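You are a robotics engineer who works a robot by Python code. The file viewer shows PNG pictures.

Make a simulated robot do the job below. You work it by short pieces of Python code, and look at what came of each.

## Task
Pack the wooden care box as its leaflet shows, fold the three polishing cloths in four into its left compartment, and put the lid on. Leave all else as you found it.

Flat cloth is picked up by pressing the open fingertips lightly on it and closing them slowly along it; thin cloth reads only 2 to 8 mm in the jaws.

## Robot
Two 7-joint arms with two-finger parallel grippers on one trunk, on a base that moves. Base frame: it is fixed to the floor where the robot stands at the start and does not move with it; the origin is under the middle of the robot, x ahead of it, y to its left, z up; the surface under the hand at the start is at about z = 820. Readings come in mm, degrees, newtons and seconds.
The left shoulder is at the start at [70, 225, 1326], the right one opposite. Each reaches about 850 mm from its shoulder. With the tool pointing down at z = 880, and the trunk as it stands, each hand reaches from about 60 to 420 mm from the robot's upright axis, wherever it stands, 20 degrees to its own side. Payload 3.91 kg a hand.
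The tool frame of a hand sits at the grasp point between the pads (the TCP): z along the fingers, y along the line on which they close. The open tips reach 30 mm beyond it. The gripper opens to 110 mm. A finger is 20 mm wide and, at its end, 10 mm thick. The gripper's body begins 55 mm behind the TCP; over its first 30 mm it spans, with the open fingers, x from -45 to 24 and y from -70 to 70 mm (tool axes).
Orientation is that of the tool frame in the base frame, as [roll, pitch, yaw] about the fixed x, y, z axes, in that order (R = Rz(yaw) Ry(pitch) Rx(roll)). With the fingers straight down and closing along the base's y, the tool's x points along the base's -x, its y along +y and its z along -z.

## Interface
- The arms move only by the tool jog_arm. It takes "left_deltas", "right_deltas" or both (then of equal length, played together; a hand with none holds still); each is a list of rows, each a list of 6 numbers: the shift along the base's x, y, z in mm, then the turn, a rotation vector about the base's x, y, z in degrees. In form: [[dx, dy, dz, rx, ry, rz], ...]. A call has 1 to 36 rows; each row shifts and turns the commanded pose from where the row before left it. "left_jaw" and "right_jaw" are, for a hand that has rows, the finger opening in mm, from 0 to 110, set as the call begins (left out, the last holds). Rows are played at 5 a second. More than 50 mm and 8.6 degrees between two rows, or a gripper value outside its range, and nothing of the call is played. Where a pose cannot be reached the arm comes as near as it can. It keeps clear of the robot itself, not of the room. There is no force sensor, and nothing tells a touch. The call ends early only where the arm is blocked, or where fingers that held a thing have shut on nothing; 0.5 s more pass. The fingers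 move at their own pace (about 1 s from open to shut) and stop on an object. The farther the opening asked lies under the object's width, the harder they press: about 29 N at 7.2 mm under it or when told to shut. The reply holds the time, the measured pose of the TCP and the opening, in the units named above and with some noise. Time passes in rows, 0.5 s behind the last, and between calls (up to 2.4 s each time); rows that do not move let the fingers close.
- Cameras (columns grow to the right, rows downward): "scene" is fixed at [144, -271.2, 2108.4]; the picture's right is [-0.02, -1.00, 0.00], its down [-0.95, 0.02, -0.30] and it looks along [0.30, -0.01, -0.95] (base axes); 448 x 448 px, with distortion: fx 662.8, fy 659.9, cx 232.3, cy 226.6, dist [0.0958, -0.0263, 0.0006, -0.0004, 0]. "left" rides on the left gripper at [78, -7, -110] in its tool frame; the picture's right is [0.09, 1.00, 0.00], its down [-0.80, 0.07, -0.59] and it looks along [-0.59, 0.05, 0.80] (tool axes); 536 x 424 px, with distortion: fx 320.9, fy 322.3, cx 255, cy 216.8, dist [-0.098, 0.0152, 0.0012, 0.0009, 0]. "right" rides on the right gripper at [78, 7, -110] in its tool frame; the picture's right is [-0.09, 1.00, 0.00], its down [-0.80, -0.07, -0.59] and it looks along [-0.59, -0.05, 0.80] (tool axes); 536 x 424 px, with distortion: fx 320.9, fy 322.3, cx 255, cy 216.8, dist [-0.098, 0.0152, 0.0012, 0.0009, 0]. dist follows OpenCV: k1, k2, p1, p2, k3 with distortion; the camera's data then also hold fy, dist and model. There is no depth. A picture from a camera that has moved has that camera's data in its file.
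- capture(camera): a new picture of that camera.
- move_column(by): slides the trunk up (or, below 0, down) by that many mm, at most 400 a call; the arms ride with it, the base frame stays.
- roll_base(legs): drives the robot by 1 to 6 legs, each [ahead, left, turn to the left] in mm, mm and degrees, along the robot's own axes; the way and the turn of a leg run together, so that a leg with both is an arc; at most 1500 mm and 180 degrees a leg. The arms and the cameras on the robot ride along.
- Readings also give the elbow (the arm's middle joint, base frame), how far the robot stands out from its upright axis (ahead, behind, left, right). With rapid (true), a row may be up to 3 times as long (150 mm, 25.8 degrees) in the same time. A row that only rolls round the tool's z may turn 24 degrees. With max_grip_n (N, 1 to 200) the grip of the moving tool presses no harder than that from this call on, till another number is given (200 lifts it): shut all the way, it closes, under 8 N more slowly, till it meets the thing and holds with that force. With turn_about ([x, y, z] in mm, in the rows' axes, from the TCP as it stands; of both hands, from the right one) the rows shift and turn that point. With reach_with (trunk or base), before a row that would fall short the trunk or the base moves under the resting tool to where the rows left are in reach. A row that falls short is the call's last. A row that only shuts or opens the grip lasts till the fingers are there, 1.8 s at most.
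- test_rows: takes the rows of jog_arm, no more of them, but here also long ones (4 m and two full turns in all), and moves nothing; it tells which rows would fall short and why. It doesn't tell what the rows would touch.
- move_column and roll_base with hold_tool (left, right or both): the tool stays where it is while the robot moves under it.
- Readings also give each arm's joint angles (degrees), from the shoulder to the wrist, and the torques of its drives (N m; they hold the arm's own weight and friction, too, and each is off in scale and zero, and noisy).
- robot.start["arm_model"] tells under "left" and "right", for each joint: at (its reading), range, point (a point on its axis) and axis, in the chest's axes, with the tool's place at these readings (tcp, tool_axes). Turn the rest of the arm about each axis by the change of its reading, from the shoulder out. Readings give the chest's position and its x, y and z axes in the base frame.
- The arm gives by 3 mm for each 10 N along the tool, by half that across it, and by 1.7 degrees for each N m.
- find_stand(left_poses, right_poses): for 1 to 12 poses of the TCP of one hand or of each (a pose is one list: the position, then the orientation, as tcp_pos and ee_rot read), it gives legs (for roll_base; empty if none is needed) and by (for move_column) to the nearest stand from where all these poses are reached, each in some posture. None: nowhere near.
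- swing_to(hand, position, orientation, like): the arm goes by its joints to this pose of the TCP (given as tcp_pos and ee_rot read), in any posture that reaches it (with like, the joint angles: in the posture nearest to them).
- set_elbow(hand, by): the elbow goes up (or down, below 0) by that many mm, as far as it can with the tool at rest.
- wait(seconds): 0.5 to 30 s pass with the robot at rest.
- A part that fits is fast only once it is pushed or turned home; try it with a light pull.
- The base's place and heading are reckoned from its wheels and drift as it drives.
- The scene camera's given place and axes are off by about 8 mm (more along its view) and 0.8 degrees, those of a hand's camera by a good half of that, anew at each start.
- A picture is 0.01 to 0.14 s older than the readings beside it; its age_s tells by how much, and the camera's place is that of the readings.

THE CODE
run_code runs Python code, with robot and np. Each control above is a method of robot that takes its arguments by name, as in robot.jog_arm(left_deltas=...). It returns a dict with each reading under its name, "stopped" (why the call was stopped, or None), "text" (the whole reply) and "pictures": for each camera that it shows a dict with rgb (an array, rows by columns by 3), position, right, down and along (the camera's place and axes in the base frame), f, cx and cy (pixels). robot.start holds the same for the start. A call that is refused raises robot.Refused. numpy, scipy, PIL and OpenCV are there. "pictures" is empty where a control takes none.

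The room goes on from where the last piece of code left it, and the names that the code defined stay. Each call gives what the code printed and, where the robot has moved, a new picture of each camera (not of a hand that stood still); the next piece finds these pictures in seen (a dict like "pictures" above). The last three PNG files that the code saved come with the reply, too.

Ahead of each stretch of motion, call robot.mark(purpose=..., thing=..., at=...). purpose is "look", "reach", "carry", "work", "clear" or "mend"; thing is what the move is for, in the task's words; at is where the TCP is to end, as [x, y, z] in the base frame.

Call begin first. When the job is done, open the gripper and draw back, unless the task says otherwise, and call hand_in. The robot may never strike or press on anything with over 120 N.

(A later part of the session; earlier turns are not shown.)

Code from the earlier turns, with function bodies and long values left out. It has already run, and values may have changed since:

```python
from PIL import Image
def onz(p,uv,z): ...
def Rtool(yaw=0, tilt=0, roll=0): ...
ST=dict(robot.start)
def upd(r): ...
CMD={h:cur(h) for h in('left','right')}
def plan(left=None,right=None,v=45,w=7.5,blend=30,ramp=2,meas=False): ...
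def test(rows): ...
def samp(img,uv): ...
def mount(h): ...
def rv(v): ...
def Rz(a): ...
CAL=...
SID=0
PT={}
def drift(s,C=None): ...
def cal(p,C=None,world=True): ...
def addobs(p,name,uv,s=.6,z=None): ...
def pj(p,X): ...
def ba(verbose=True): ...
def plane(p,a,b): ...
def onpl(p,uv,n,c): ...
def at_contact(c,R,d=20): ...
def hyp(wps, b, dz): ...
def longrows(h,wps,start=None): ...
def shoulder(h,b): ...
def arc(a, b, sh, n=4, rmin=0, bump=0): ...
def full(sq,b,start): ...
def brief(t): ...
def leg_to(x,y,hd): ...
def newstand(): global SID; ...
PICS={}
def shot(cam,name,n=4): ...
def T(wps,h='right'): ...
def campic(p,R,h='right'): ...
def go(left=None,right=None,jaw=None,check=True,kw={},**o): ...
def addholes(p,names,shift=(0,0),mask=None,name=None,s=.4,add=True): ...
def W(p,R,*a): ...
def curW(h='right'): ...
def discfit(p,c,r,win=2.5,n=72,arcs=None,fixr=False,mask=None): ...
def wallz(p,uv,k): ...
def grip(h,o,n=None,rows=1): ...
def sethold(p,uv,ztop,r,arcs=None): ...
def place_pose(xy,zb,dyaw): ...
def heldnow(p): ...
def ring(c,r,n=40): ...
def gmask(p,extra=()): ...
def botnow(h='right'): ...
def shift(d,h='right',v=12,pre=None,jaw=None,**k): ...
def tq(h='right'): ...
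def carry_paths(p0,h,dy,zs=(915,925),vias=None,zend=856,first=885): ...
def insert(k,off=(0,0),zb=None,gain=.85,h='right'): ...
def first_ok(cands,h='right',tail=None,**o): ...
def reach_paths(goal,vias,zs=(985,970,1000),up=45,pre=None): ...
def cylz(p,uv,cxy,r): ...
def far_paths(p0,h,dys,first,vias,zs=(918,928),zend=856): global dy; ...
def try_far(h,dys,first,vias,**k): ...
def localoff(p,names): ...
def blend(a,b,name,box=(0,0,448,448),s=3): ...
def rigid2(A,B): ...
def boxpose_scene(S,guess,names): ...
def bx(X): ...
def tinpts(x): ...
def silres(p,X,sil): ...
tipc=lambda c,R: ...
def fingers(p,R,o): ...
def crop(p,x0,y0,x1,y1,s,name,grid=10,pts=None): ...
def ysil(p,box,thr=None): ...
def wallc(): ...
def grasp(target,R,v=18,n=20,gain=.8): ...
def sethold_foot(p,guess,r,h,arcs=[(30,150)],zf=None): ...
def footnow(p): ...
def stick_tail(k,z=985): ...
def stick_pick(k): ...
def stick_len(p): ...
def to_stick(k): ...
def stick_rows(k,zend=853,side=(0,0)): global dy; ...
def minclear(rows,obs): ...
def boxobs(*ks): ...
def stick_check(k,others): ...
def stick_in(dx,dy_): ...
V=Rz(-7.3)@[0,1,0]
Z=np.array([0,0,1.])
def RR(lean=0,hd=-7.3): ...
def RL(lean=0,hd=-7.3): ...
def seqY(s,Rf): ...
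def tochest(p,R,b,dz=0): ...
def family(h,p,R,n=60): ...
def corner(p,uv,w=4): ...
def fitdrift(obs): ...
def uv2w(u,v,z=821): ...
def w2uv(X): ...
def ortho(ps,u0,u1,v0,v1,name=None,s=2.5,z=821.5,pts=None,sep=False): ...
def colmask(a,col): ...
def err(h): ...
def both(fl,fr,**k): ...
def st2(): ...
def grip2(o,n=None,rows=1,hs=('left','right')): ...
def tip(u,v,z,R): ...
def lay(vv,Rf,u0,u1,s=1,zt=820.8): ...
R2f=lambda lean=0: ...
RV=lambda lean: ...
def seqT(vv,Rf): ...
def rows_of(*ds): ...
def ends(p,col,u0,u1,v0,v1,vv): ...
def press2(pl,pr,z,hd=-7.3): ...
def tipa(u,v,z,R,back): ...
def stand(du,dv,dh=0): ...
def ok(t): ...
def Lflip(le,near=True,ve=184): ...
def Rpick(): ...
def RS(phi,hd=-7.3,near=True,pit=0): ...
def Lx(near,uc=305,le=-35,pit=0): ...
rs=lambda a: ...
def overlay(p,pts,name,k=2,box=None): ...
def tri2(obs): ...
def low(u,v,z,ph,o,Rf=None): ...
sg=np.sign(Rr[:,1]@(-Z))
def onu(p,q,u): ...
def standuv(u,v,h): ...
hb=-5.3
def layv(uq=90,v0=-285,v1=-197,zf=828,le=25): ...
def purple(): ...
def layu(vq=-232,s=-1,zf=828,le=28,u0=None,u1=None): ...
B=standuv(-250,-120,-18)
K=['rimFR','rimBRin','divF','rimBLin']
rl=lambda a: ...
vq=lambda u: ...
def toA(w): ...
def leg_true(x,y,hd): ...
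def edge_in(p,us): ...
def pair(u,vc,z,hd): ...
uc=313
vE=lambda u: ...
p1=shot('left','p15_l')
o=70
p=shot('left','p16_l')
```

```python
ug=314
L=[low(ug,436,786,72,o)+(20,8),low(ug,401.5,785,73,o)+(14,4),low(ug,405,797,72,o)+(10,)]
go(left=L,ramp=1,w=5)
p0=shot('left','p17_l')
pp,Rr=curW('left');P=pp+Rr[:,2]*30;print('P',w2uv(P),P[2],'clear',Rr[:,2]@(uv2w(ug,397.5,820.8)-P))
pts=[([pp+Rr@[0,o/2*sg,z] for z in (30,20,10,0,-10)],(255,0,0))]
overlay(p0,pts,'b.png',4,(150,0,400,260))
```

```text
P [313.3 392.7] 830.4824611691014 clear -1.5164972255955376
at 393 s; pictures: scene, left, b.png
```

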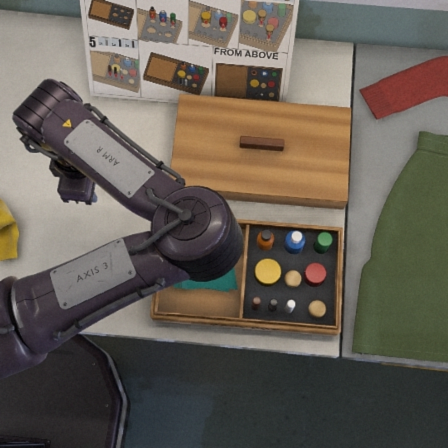

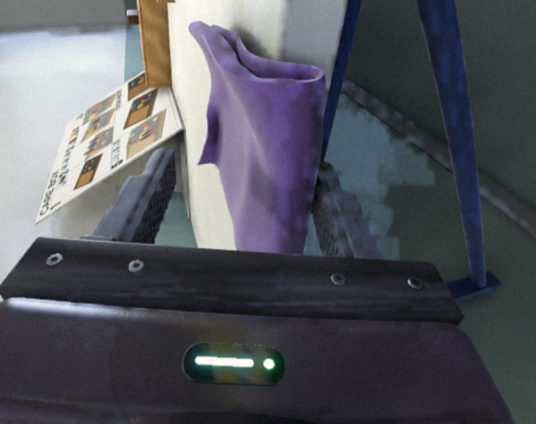

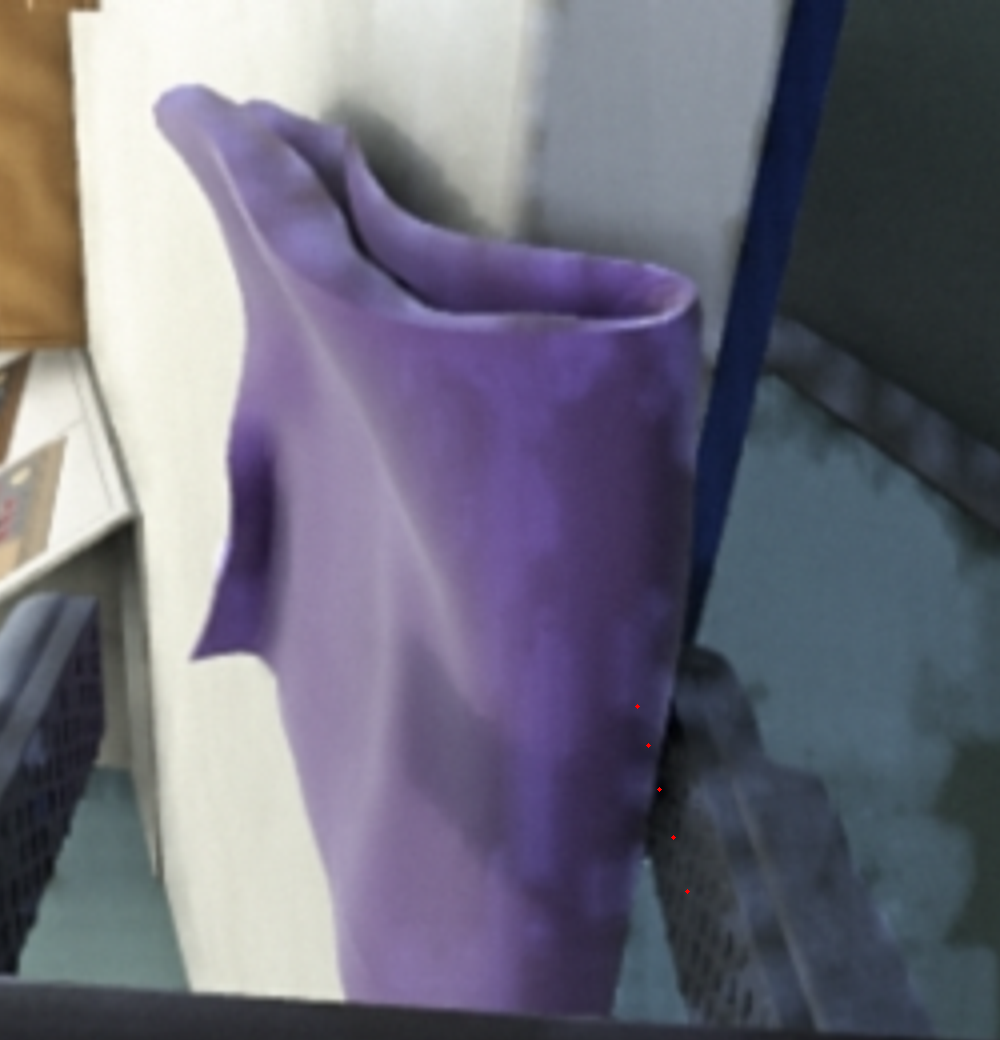

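```python
shift(V*4.2-Z*1.5,'left',v=5,jaw={'left':0},kw=dict(max_grip_n=12));print(ST['left_opening'])
grip('left',0,20);print(ST['left_opening'])
if ST['left_opening']>5: grip('left',0,20);print(ST['left_opening'])
p=shot('left','p18_l')
pp,Rr=curW('left')
pts=[([pp+Rr@[x,0,z] for x in (10,) for z in (30,25,20,15,10,5,0)],(255,0,0))]
overlay(p,pts,'a.png',4,(150,0,400,260))
```

```text
49.5
13.8
4.6
at 397 s; pictures: scene, left, a.png
```

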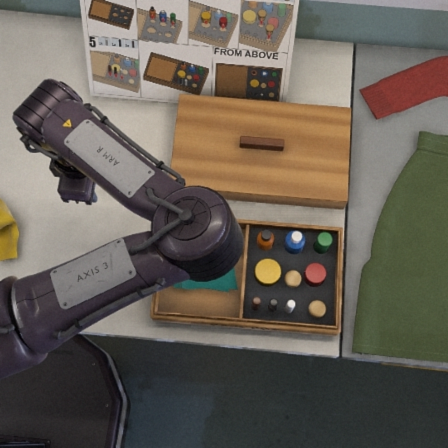

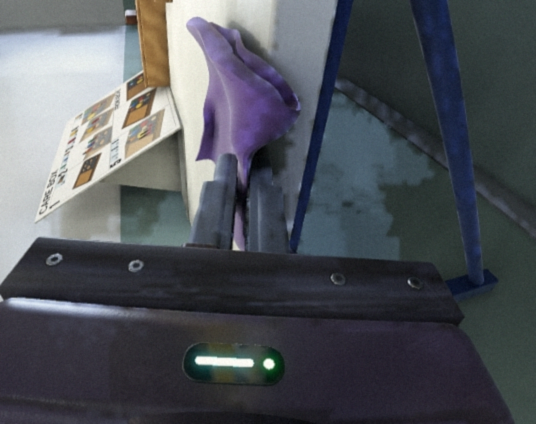

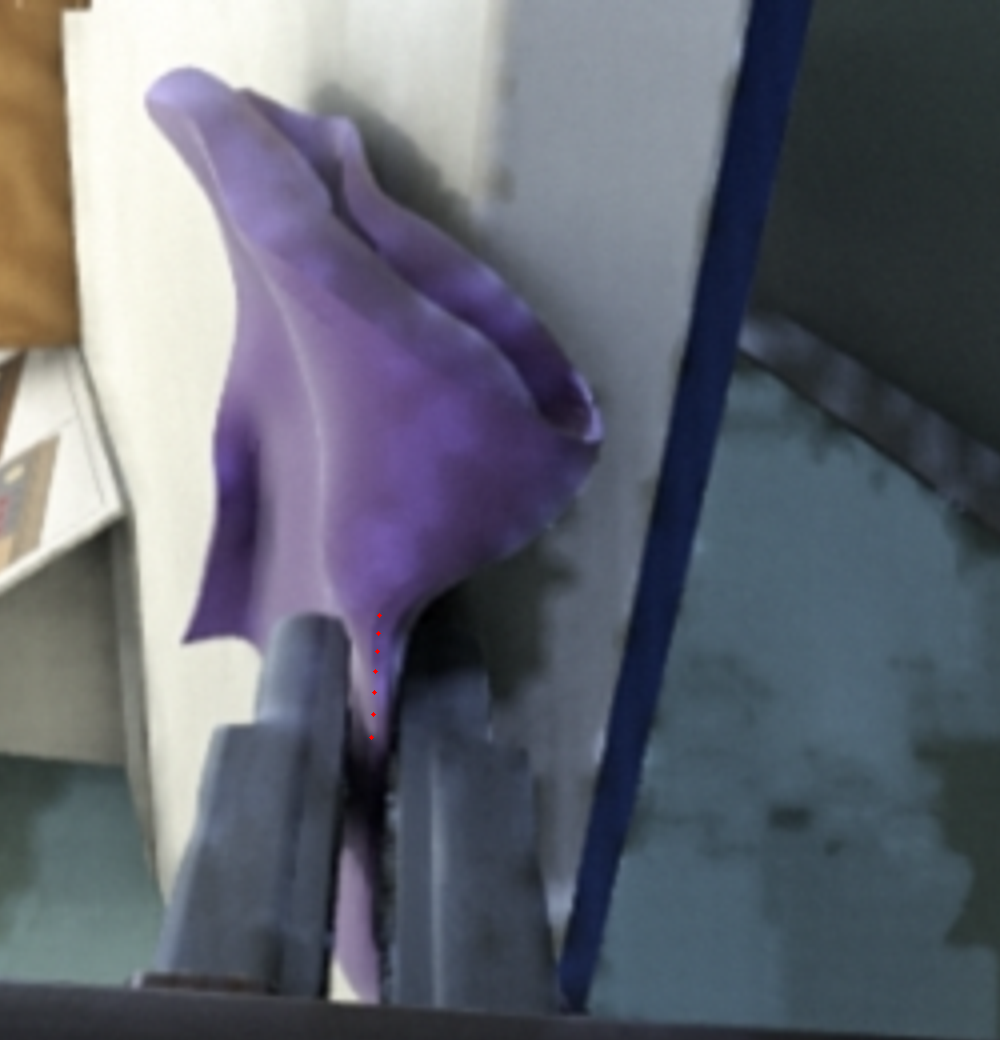

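```python
b0=np.array(ST['robot x, y, heading']);print(ST['left_joint angles'])
RP=[CMD['right']]
def RLy(a,yaw): return rv(Rz(hb)@[0,1,0]*a)@Rtool(hb+yaw,0,0)
def layu2(yaw,s,u0,u1,zf=835,le=24):
    r=lambda a:RLy(a*s,yaw)
    return [tip(u0,-232,1000,r(0)),tip(u0,-232,zf+100,r(0)),tip(u0+.3*(u1-u0),-232,zf+75,r(8)),tip(u0+.7*(u1-u0),-232,zf+42,r(17)),tip(u1,-232,zf+18,r(le))]
up0=[tip(ug,358,945,rs(10)),tip(255,290,995,Rtool(-7.3-60,0,0))]
for nm,ex,yaw in (('RL',[],-90),('RR the long way',[tip(220,250,1000,Rtool(-7.3-130,0,0)),tip(190,220,1000,Rtool(-7.3-200,0,0))],-270)):
    L=up0+ex+hyp(layu2(yaw,-1,135,40),B,0)
    print(nm,robot.test_rows(left_deltas=longrows('left',L),right_deltas=longrows('right',RP*len(L)))['text'][:200])
```

```text
[49.9, 32.7, -91.7, 35.0, -27.0, 70.1, 111.2]
RL every row is in reach
RR the long way every row is in reach
at 397 s; pictures: scene
```

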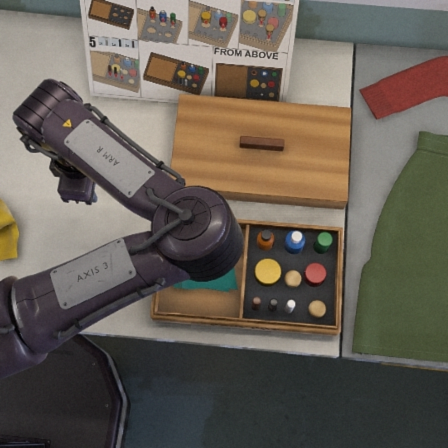

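```python
robot.mark(purpose='carry',thing='purple polishing cloth, folded, to the left compartment',at=[420,-240,885])
tgt=hyp([tip(135,-232,1000,RL(0,hb))],B,0)[0];print(w2uv(tgt[0]))
go(left=[tip(ug,394,862,rs(55))+(14,15),tip(ug,378,895,rs(33))+(16,15),tip(ug,355,945,rs(10))+(22,25),tip(250,290,995,Rtool(-7.3-40,0,0))+(30,40),tgt+(30,)],w=7)
st2()
p1=shot('left','p19_l');Image.fromarray(p1['rgb']).resize((1072,848),Image.BICUBIC).save('a.png')
```

```text
[171.6 193.8]
left uv [174.7 191.7] z 1030.1 err [ 0.  -0.8  0.1] open 4.6 tq [14.2, 2.54, 7.42, -1.39, 0.03, 0.03]
right uv [170.7 -33.5] z 1039.5 err [ 0.3 -3.6 -0.5] open 22.3 tq [11.68, -2.52, 6.17, -0.32, -0.1, 0.07]
at 403 s; pictures: scene, left, a.png
```

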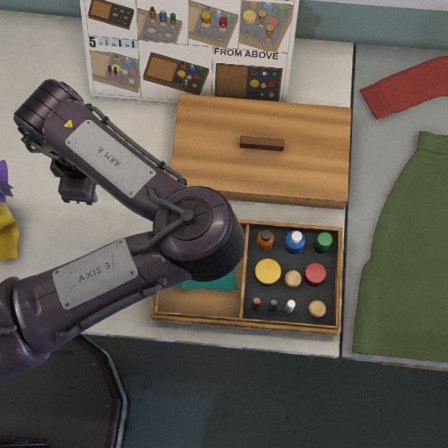

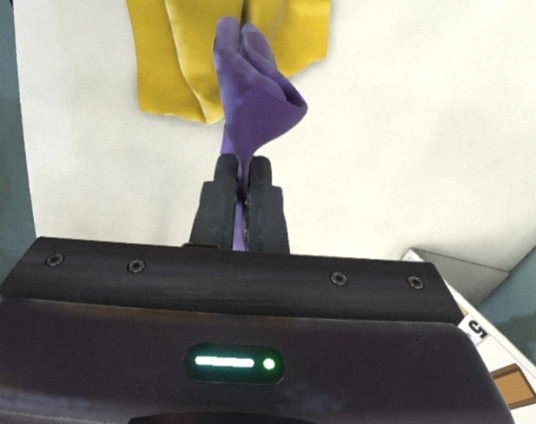

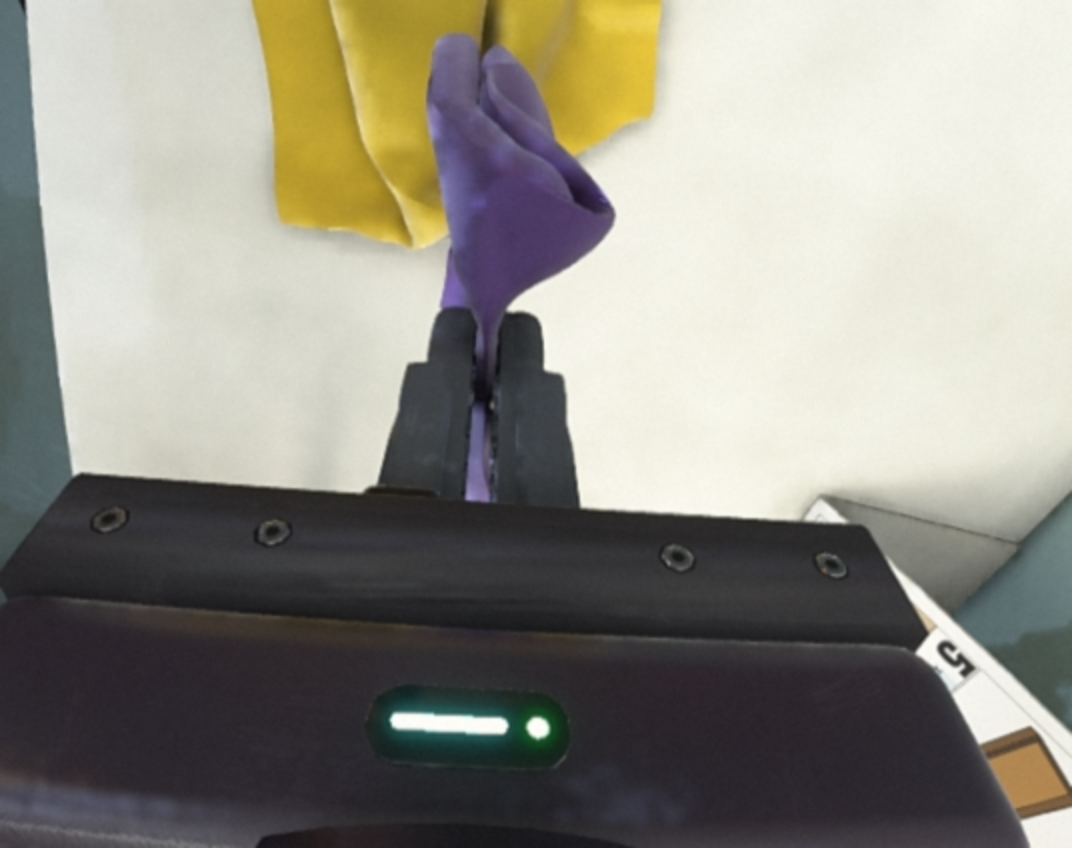

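```python
leg=leg_true(*B);print(leg)
r=upd(robot.roll_base(legs=[leg]));newstand();print(r['stopped'],ST['robot x, y, heading'],SID);CAL['d5']=CAL['d3'].copy()
ps=[shot('scene','q_s'),shot('left','q_l'),shot('right','q_r')]
pts=[([bx(PT[k]) for k in K],(0,0,255))]
overlay(ps[2],pts,'a.png',4,(90,0,390,260));overlay(ps[1],pts,'b.png',4,(30,0,330,260));overlay(ps[0],pts,'c.png',5,(140,200,360,345));st2()
```

```text
[3.3, -348.4, -11.2]
None [135.4, -88.1, -18.9] 5
left uv [ 132.9 -231.9] z 1030.1 err [0. 0. 0.] open 4.6 tq [15.16, 2.44, 7.03, -0.9, 0.07, -0.07]
right uv [  83.4 -451.6] z 1039.5 err [0. 0. 0.] open 22.3 tq [11.39, -3.33, 6.37, -0.13, -0.14, 0.12]
at 406 s; pictures: scene, right, left, a.png, b.png, c.png
```

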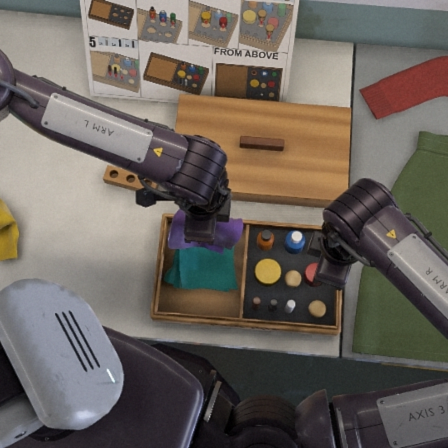

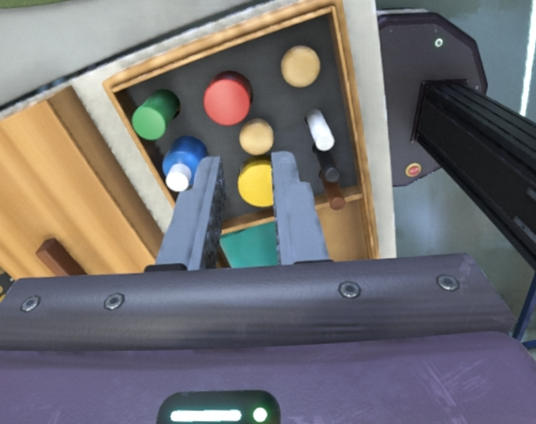

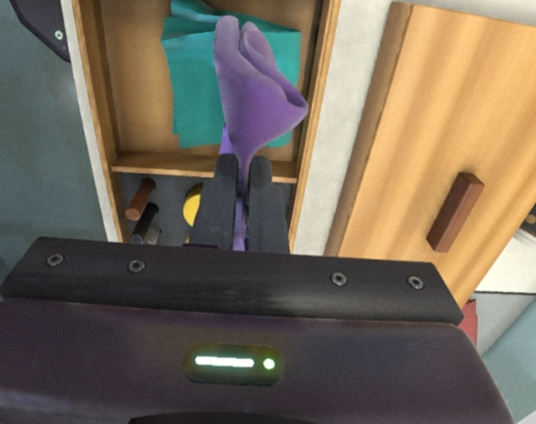

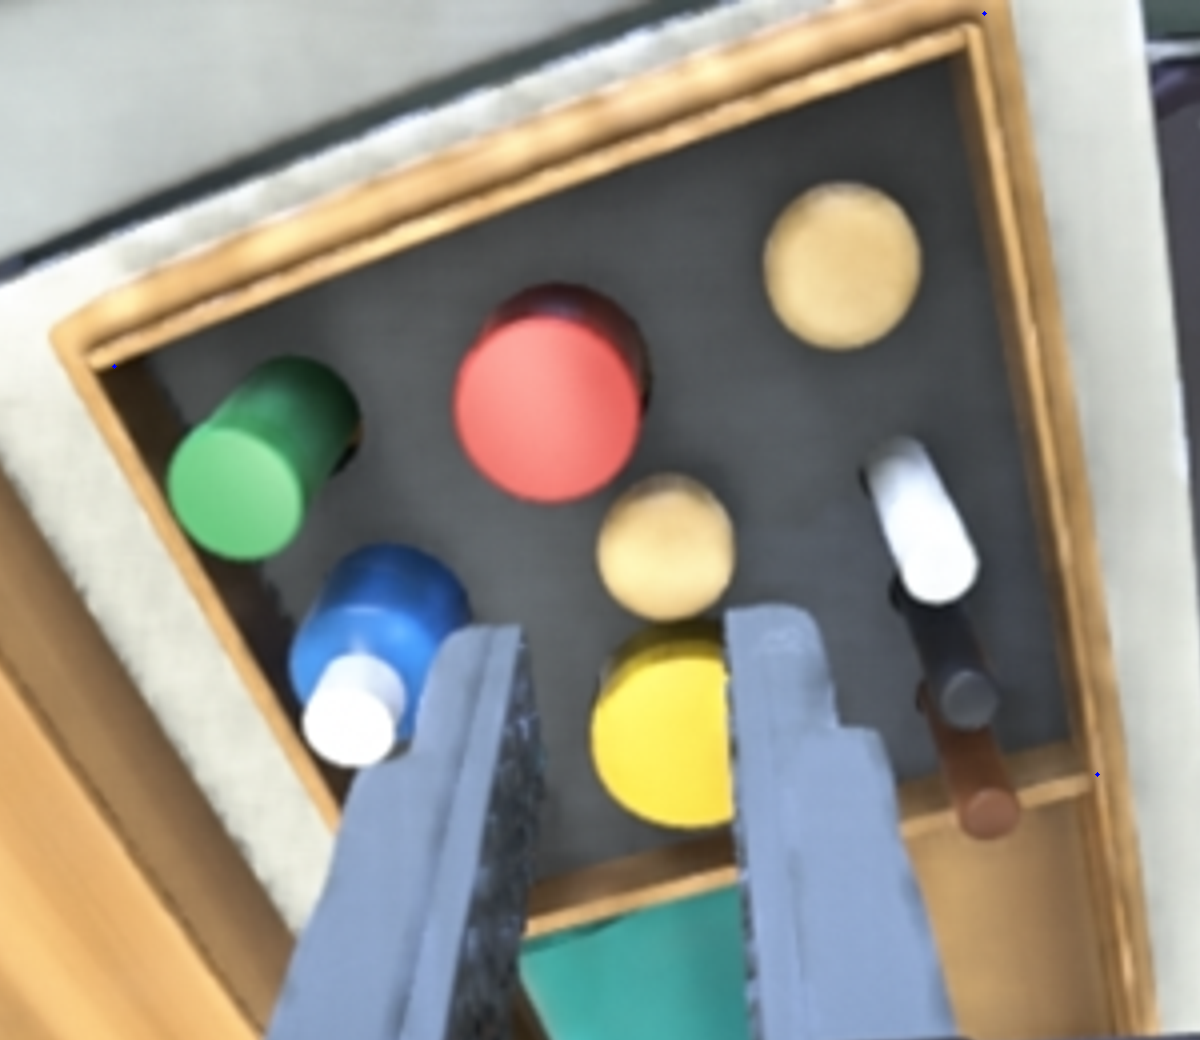

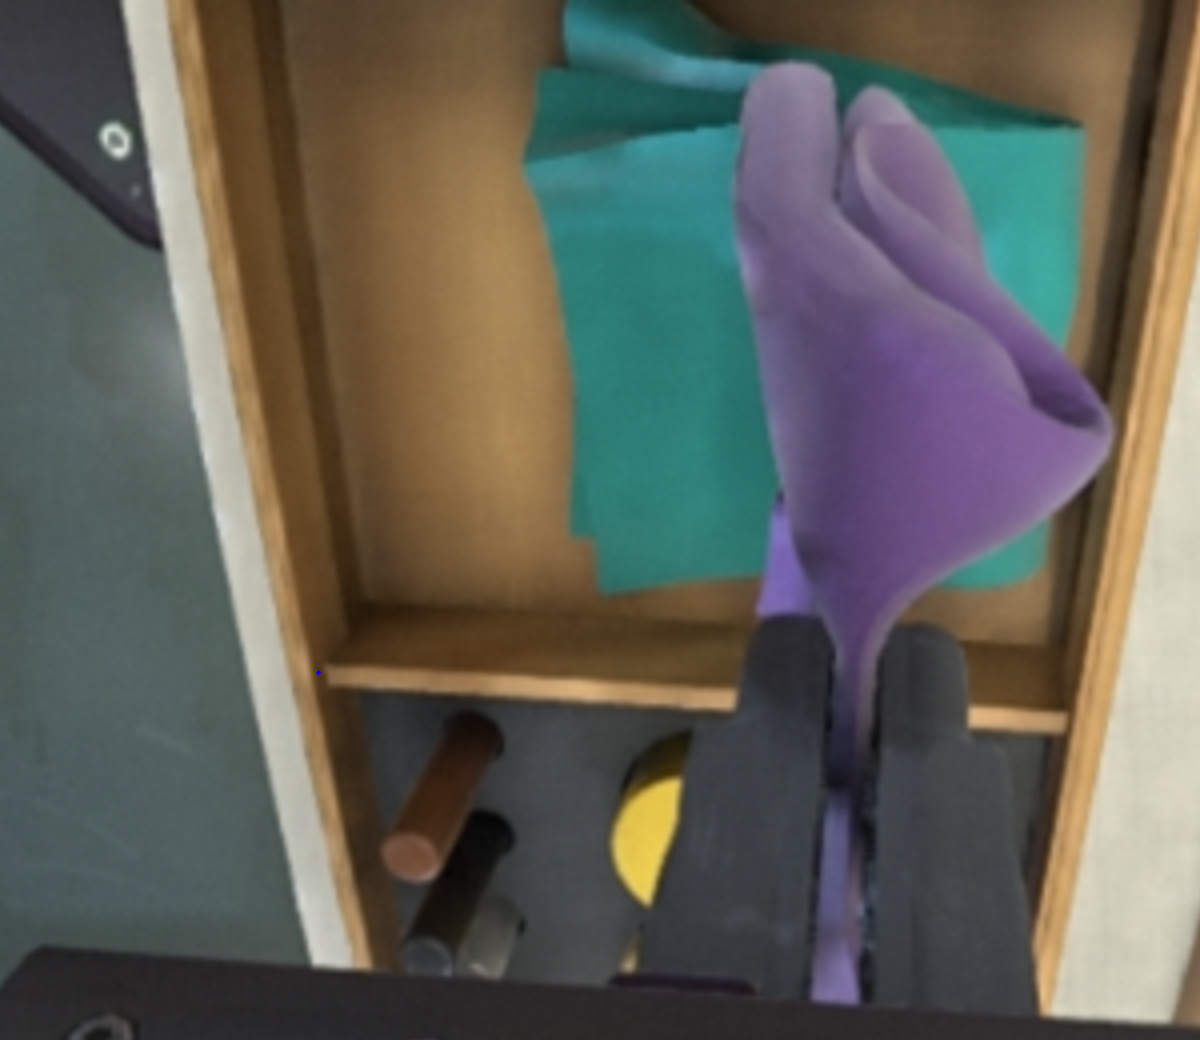

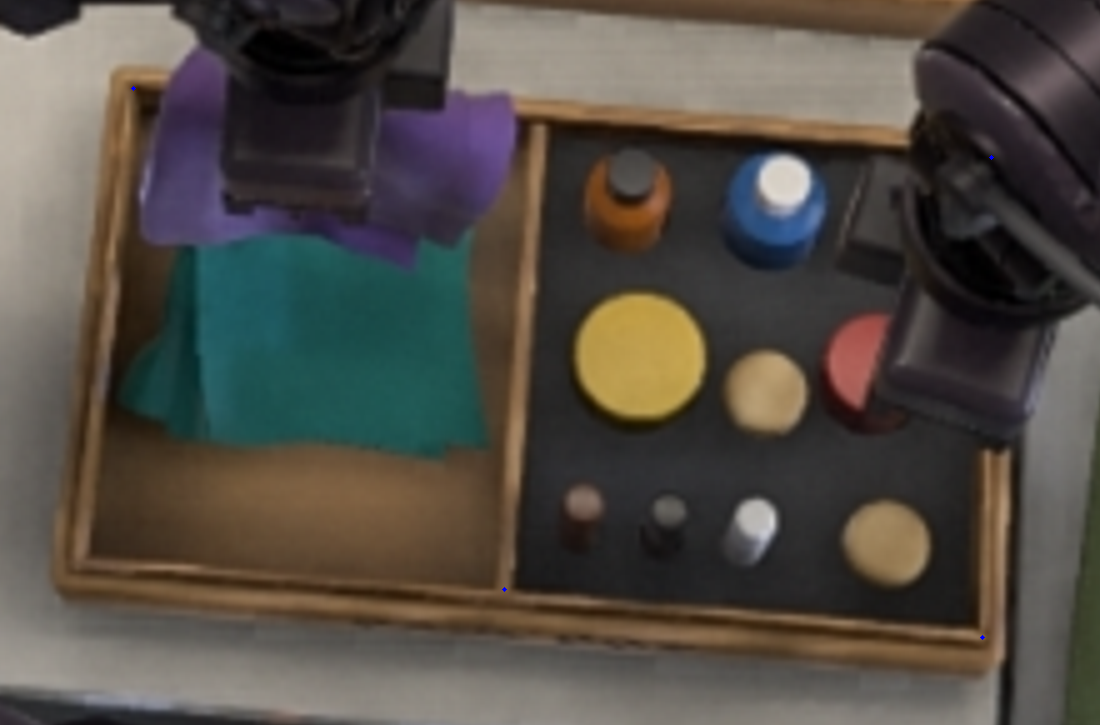

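```python
fitdrift([(ps[2],(90+96/4-.5,370/4-.5),bx(PT['rimBRin'])),(ps[2],(90+1090/4-.5,783/4-.5),bx(PT['divF'])),(ps[1],(30+327/4-.5,676/4-.5),bx(PT['divF']))])
c=cal(ps[0]);print('hand',w2uv(curW('left')[0]),'cloth',[np.round(w2uv(onz(c,(140+x/5,200+y/5),z))).tolist() for x,y,z in ((140,215,915),(470,235,915),(412,266,915),(512,110,1010),(185,55,1010))])
vq=lambda u:-243+7*(u+5)/187
L=[tip(40,vq(40),992,rl(0))+(30,25),tip(27,vq(27),926,rl(0))+(18,10),tip(50,vq(50),903,rl(8))+(14,15),tip(84,vq(84),880,rl(18))+(14,15),tip(112,vq(112),862,rl(28))+(12,)]
rows=plan(L);print(test(rows))
```

```text
drift [3.76, 6.47, -0.12] res [1.1, -1.3, -0.3, 2.2, -0.8, -0.9]
hand [ 130.4 -232.3] cloth [[115.0, -164.0], [122.0, -288.0], [107.0, -268.0], [142.0, -299.0], [149.0, -183.0]]
every row is in reach
at 406 s; pictures: scene
```

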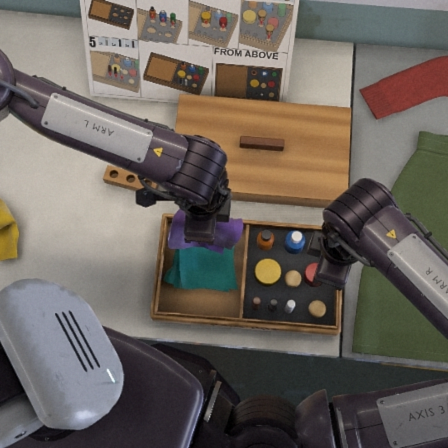

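```python
vq=lambda u:-241+7*(u+5)/187
L=[tip(42,vq(42),992,rl(0))+(30,25),tip(29,vq(29),926,rl(0))+(18,10),tip(52,vq(52),903,rl(8))+(14,15),tip(86,vq(86),880,rl(18))+(14,15),tip(114,vq(114),862,rl(28))+(12,)]
go(left=L)
st2()
ps=[shot('scene','q2_s'),shot('left','q2_l')]
Image.fromarray(ps[1]['rgb']).resize((1072,848),Image.BICUBIC).save('a.png')
Image.fromarray(ps[0]['rgb']).crop((140,180,360,345)).resize((1100,825),Image.BICUBIC).save('b.png')
```

```text
left uv [ 128.1 -236.5] z 888.3 err [-0.  -0.5 -0.2] open 4.6 tq [16.55, 0.11, 6.38, 0.25, -0.12, 0.49]
right uv [  80.5 -451.4] z 1039.5 err [0.1 0.4 0. ] open 22.3 tq [11.55, -2.69, 6.13, -0.3, -0.1, 0.07]
at 410 s; pictures: scene, left, a.png, b.png
```

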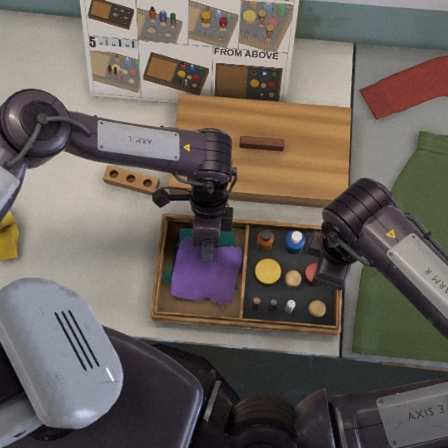

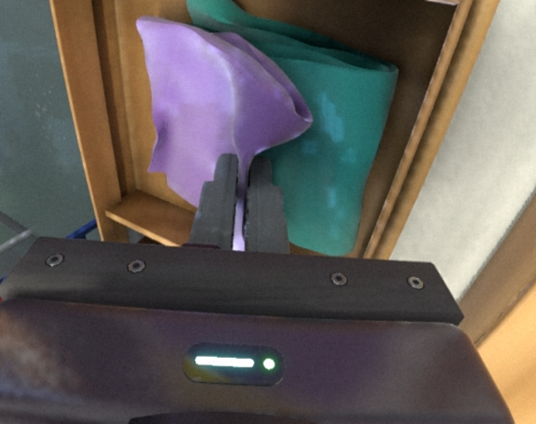

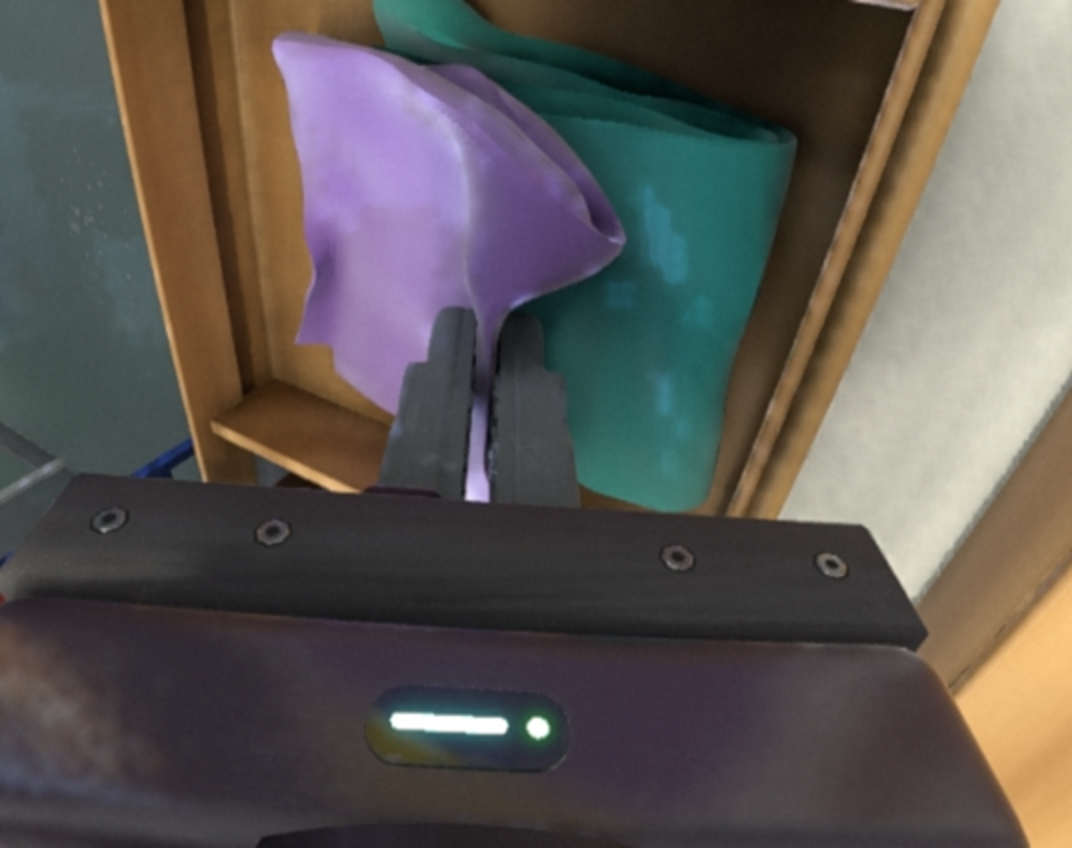

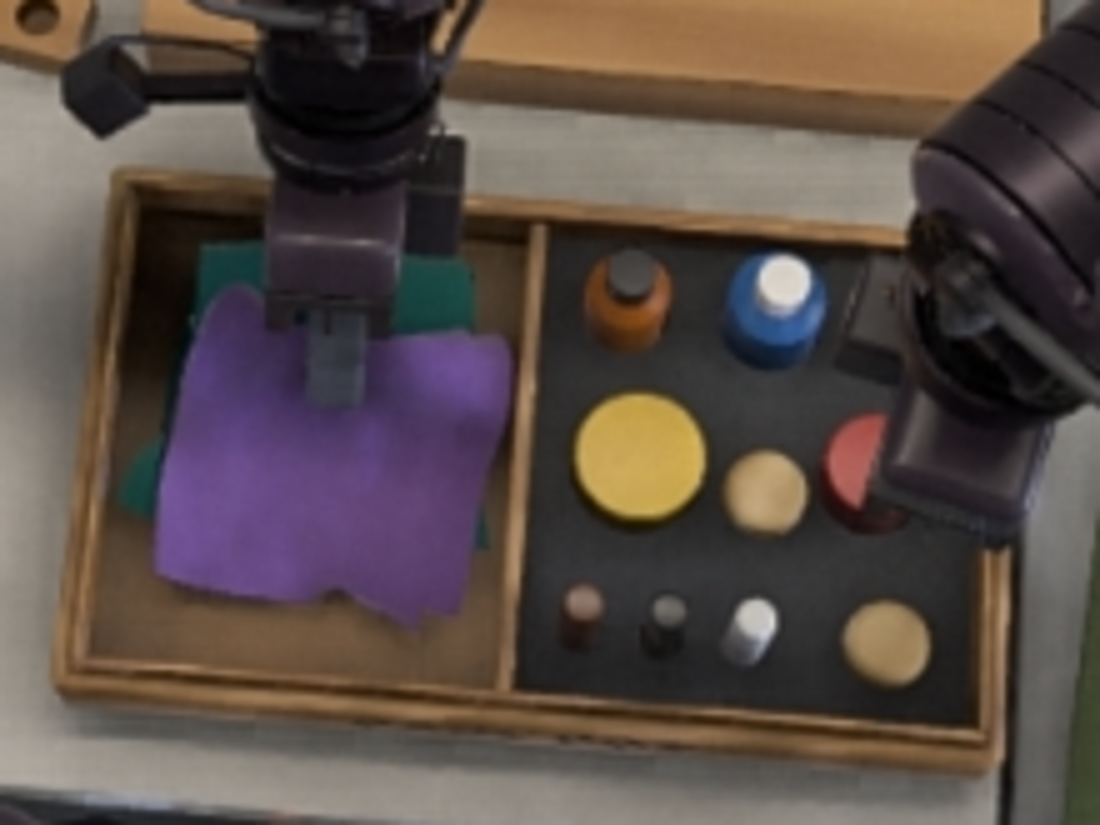

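```python
robot.mark(purpose='clear',thing='purple polishing cloth',at=np.round(uv2w(140,-225,990)).tolist())
grip('left',20)
go(left=[tip(138,-236,878,rl(28))+(12,8),tip(152,-234,910,rl(20))+(22,20),tip(135,-205,965,rl(3))+(30,)],ramp=1)
ps=[shot('scene','q3_s'),shot('left','q3_l')]
Image.fromarray(ps[1]['rgb']).resize((1072,848),Image.BICUBIC).save('a.png')
Image.fromarray(ps[0]['rgb']).crop((140,180,360,345)).resize((1100,825),Image.BICUBIC).save('b.png')
print([k for k in PICS if PICS[k].get('sid') in (2,4)])
```

```text
['L3', 'L4', 'R51', 'L5', 'R52', 'L6', 'R53', 'L7', 'R54', 'L8', 'R55', 'L9', 'R56', 'L10', 'R57', 'L11', 'R58', 'L12', 'R59', 'R60', 'L13', 'R61', 'L14', 'L15', 'R62', 'L16', 'R63', 'L17', 'R64', 'L18', 'R65', 'L19', 'R66', 'tl_l', 'tl_r', 'tl2_l', 'tl2_r', 'sg_l', 'sg_l1', 'sg_l2', 'fl_1', 'fl_2', 'fl_3', 'fl_4', 'fl_5', 'pk_1', 'pk_2', 'pk_3', 'pk_4', 'pk_5', 'pk_6', 'pk_7', 'pk_8', 'pk_9', 'pk_10', 'pk_10r', 'p4_l', 'p4_r', 'p5_l', 'p5_r', 'p6_l', 'p6_r', 'p7_l', 'p8_l', 'p9_l', 'p10_l', 'p11_l', 'p12_l', 'p13_l', 'p14_l', 'p15_l', 'p16_l', 'p17_l', 'p18_l', 'p19_l']
at 413 s; pictures: scene, left, a.png, b.png
```

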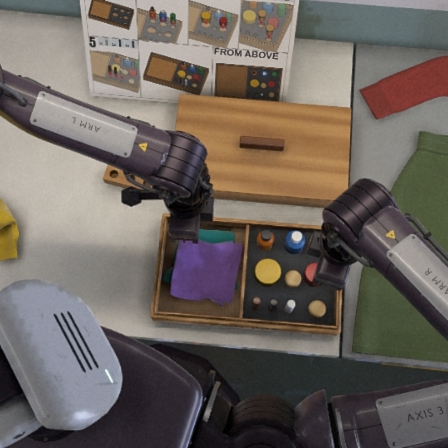

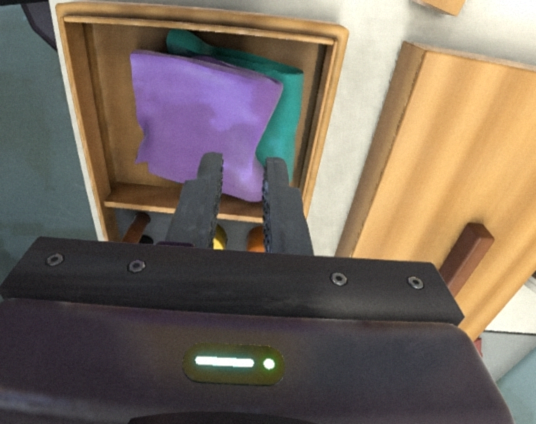

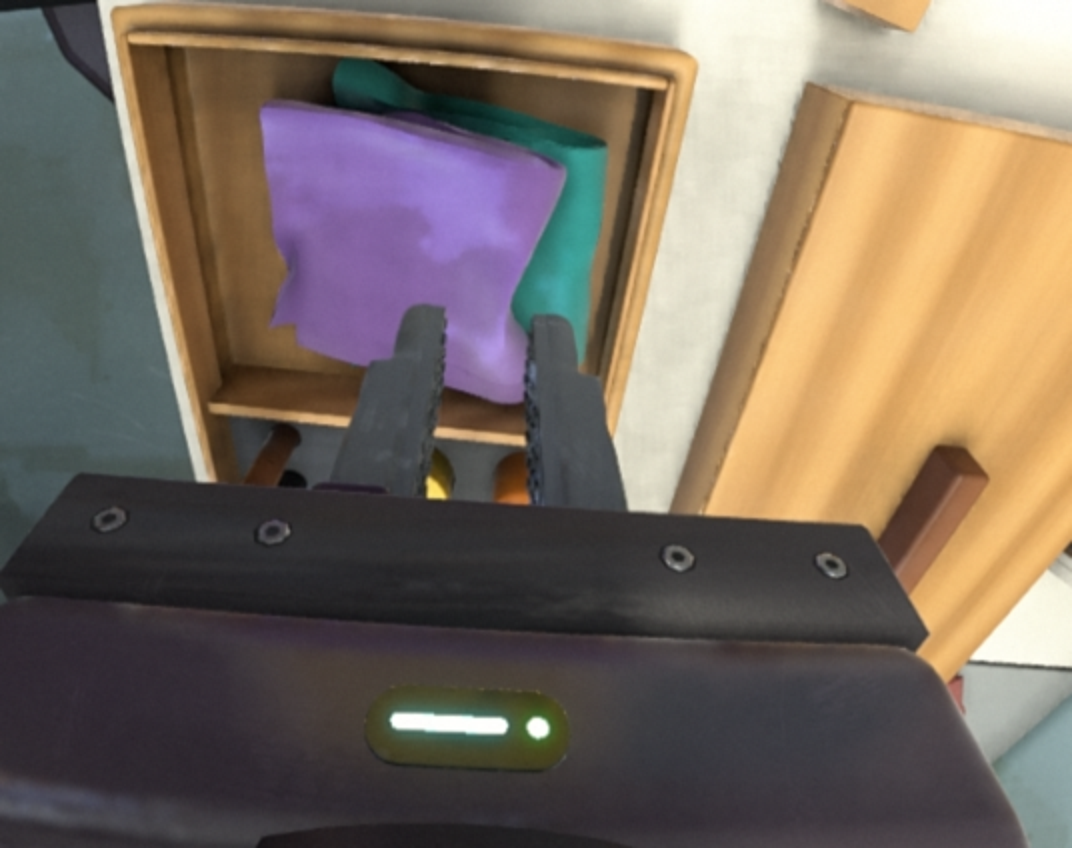

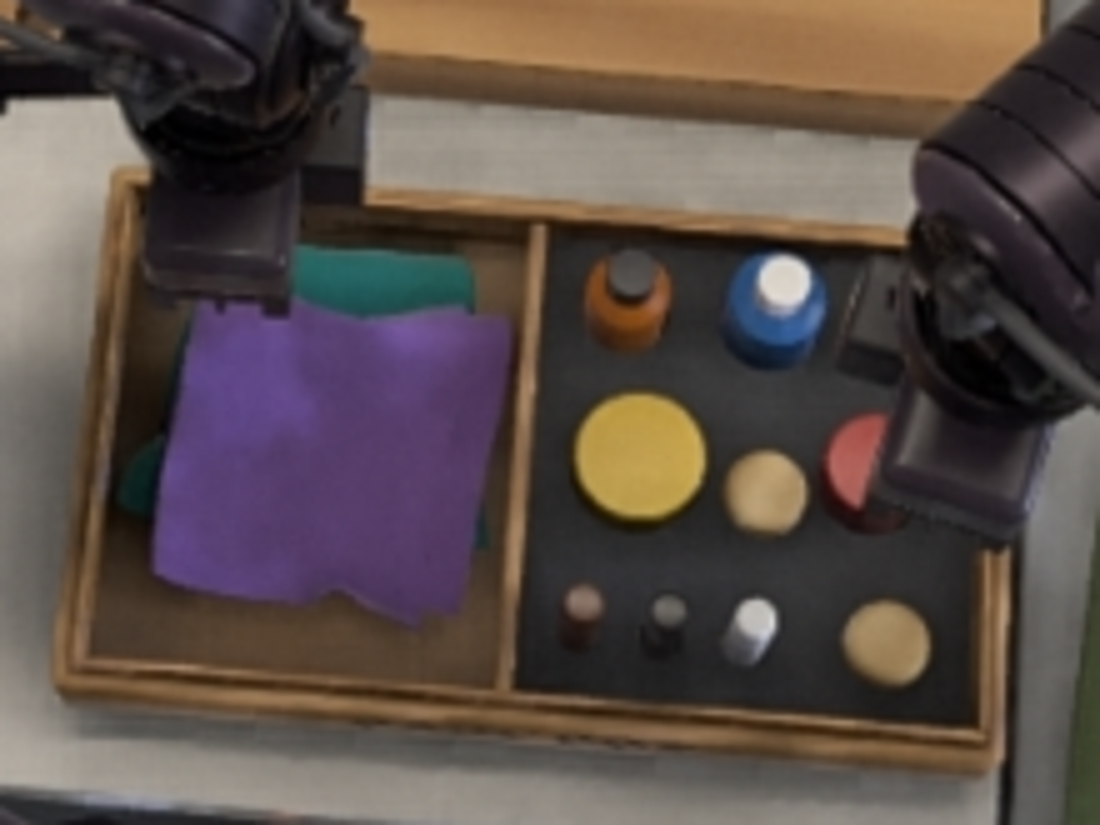

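```python
def yarea(p):
    try:
        a,us,vs=ortho([p],20,260,110,340,s=1,z=828);return colmask(a,'yellow').sum()
    except Exception as e: return -1
sc=[(yarea(PICS[k]),k) for k in PICS if PICS[k].get('sid') in (2,3,4)]
print(sorted(sc,reverse=True)[:25])
```

```text
[(np.int64(29837), 'R51'), (np.int64(27484), 'L4'), (np.int64(23624), 'R56'), (np.int64(18767), 'tl2_r'), (np.int64(18549), 'p6_r'), (np.int64(16939), 'L9'), (np.int64(16129), 'R57'), (np.int64(16043), 'R61'), (np.int64(15942), 'R58'), (np.int64(14485), 'L14'), (np.int64(14422), 'L13'), (np.int64(13496), 'L11'), (np.int64(12947), 'R60'), (np.int64(12469), 'L10'), (np.int64(11745), 'p19_l'), (np.int64(11524), 'pk_10'), (np.int64(11131), 'L12'), (np.int64(9931), 'R52'), (np.int64(8868), 'R55'), (np.int64(8790), 'R53'), (np.int64(6909), 'R59'), (np.int64(5722), 'R66'), (np.int64(5600), 'p4_r'), (np.int64(5168), 'tl2_l'), (np.int64(4204), 'L8')]
at 413 s; pictures: none, as the robot has not moved
```

```python
ortho([PICS[k] for k in ('R61','L14','L13')],10,260,110,350,'a.png',s=2.2,z=826,sep=True)
ortho([PICS[k] for k in ('tl2_r','p19_l','p4_r')],10,260,110,350,'b.png',s=2.2,z=826,sep=True)
Image.fromarray(np.vstack([np.hstack([PICS[k]['rgb'] for k in ks]) for ks in (('R59','R60','R61'),('L12','L13','L14'))])).save('c.png')
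```

```text
at 413 s; pictures: a.png, b.png, c.png
```

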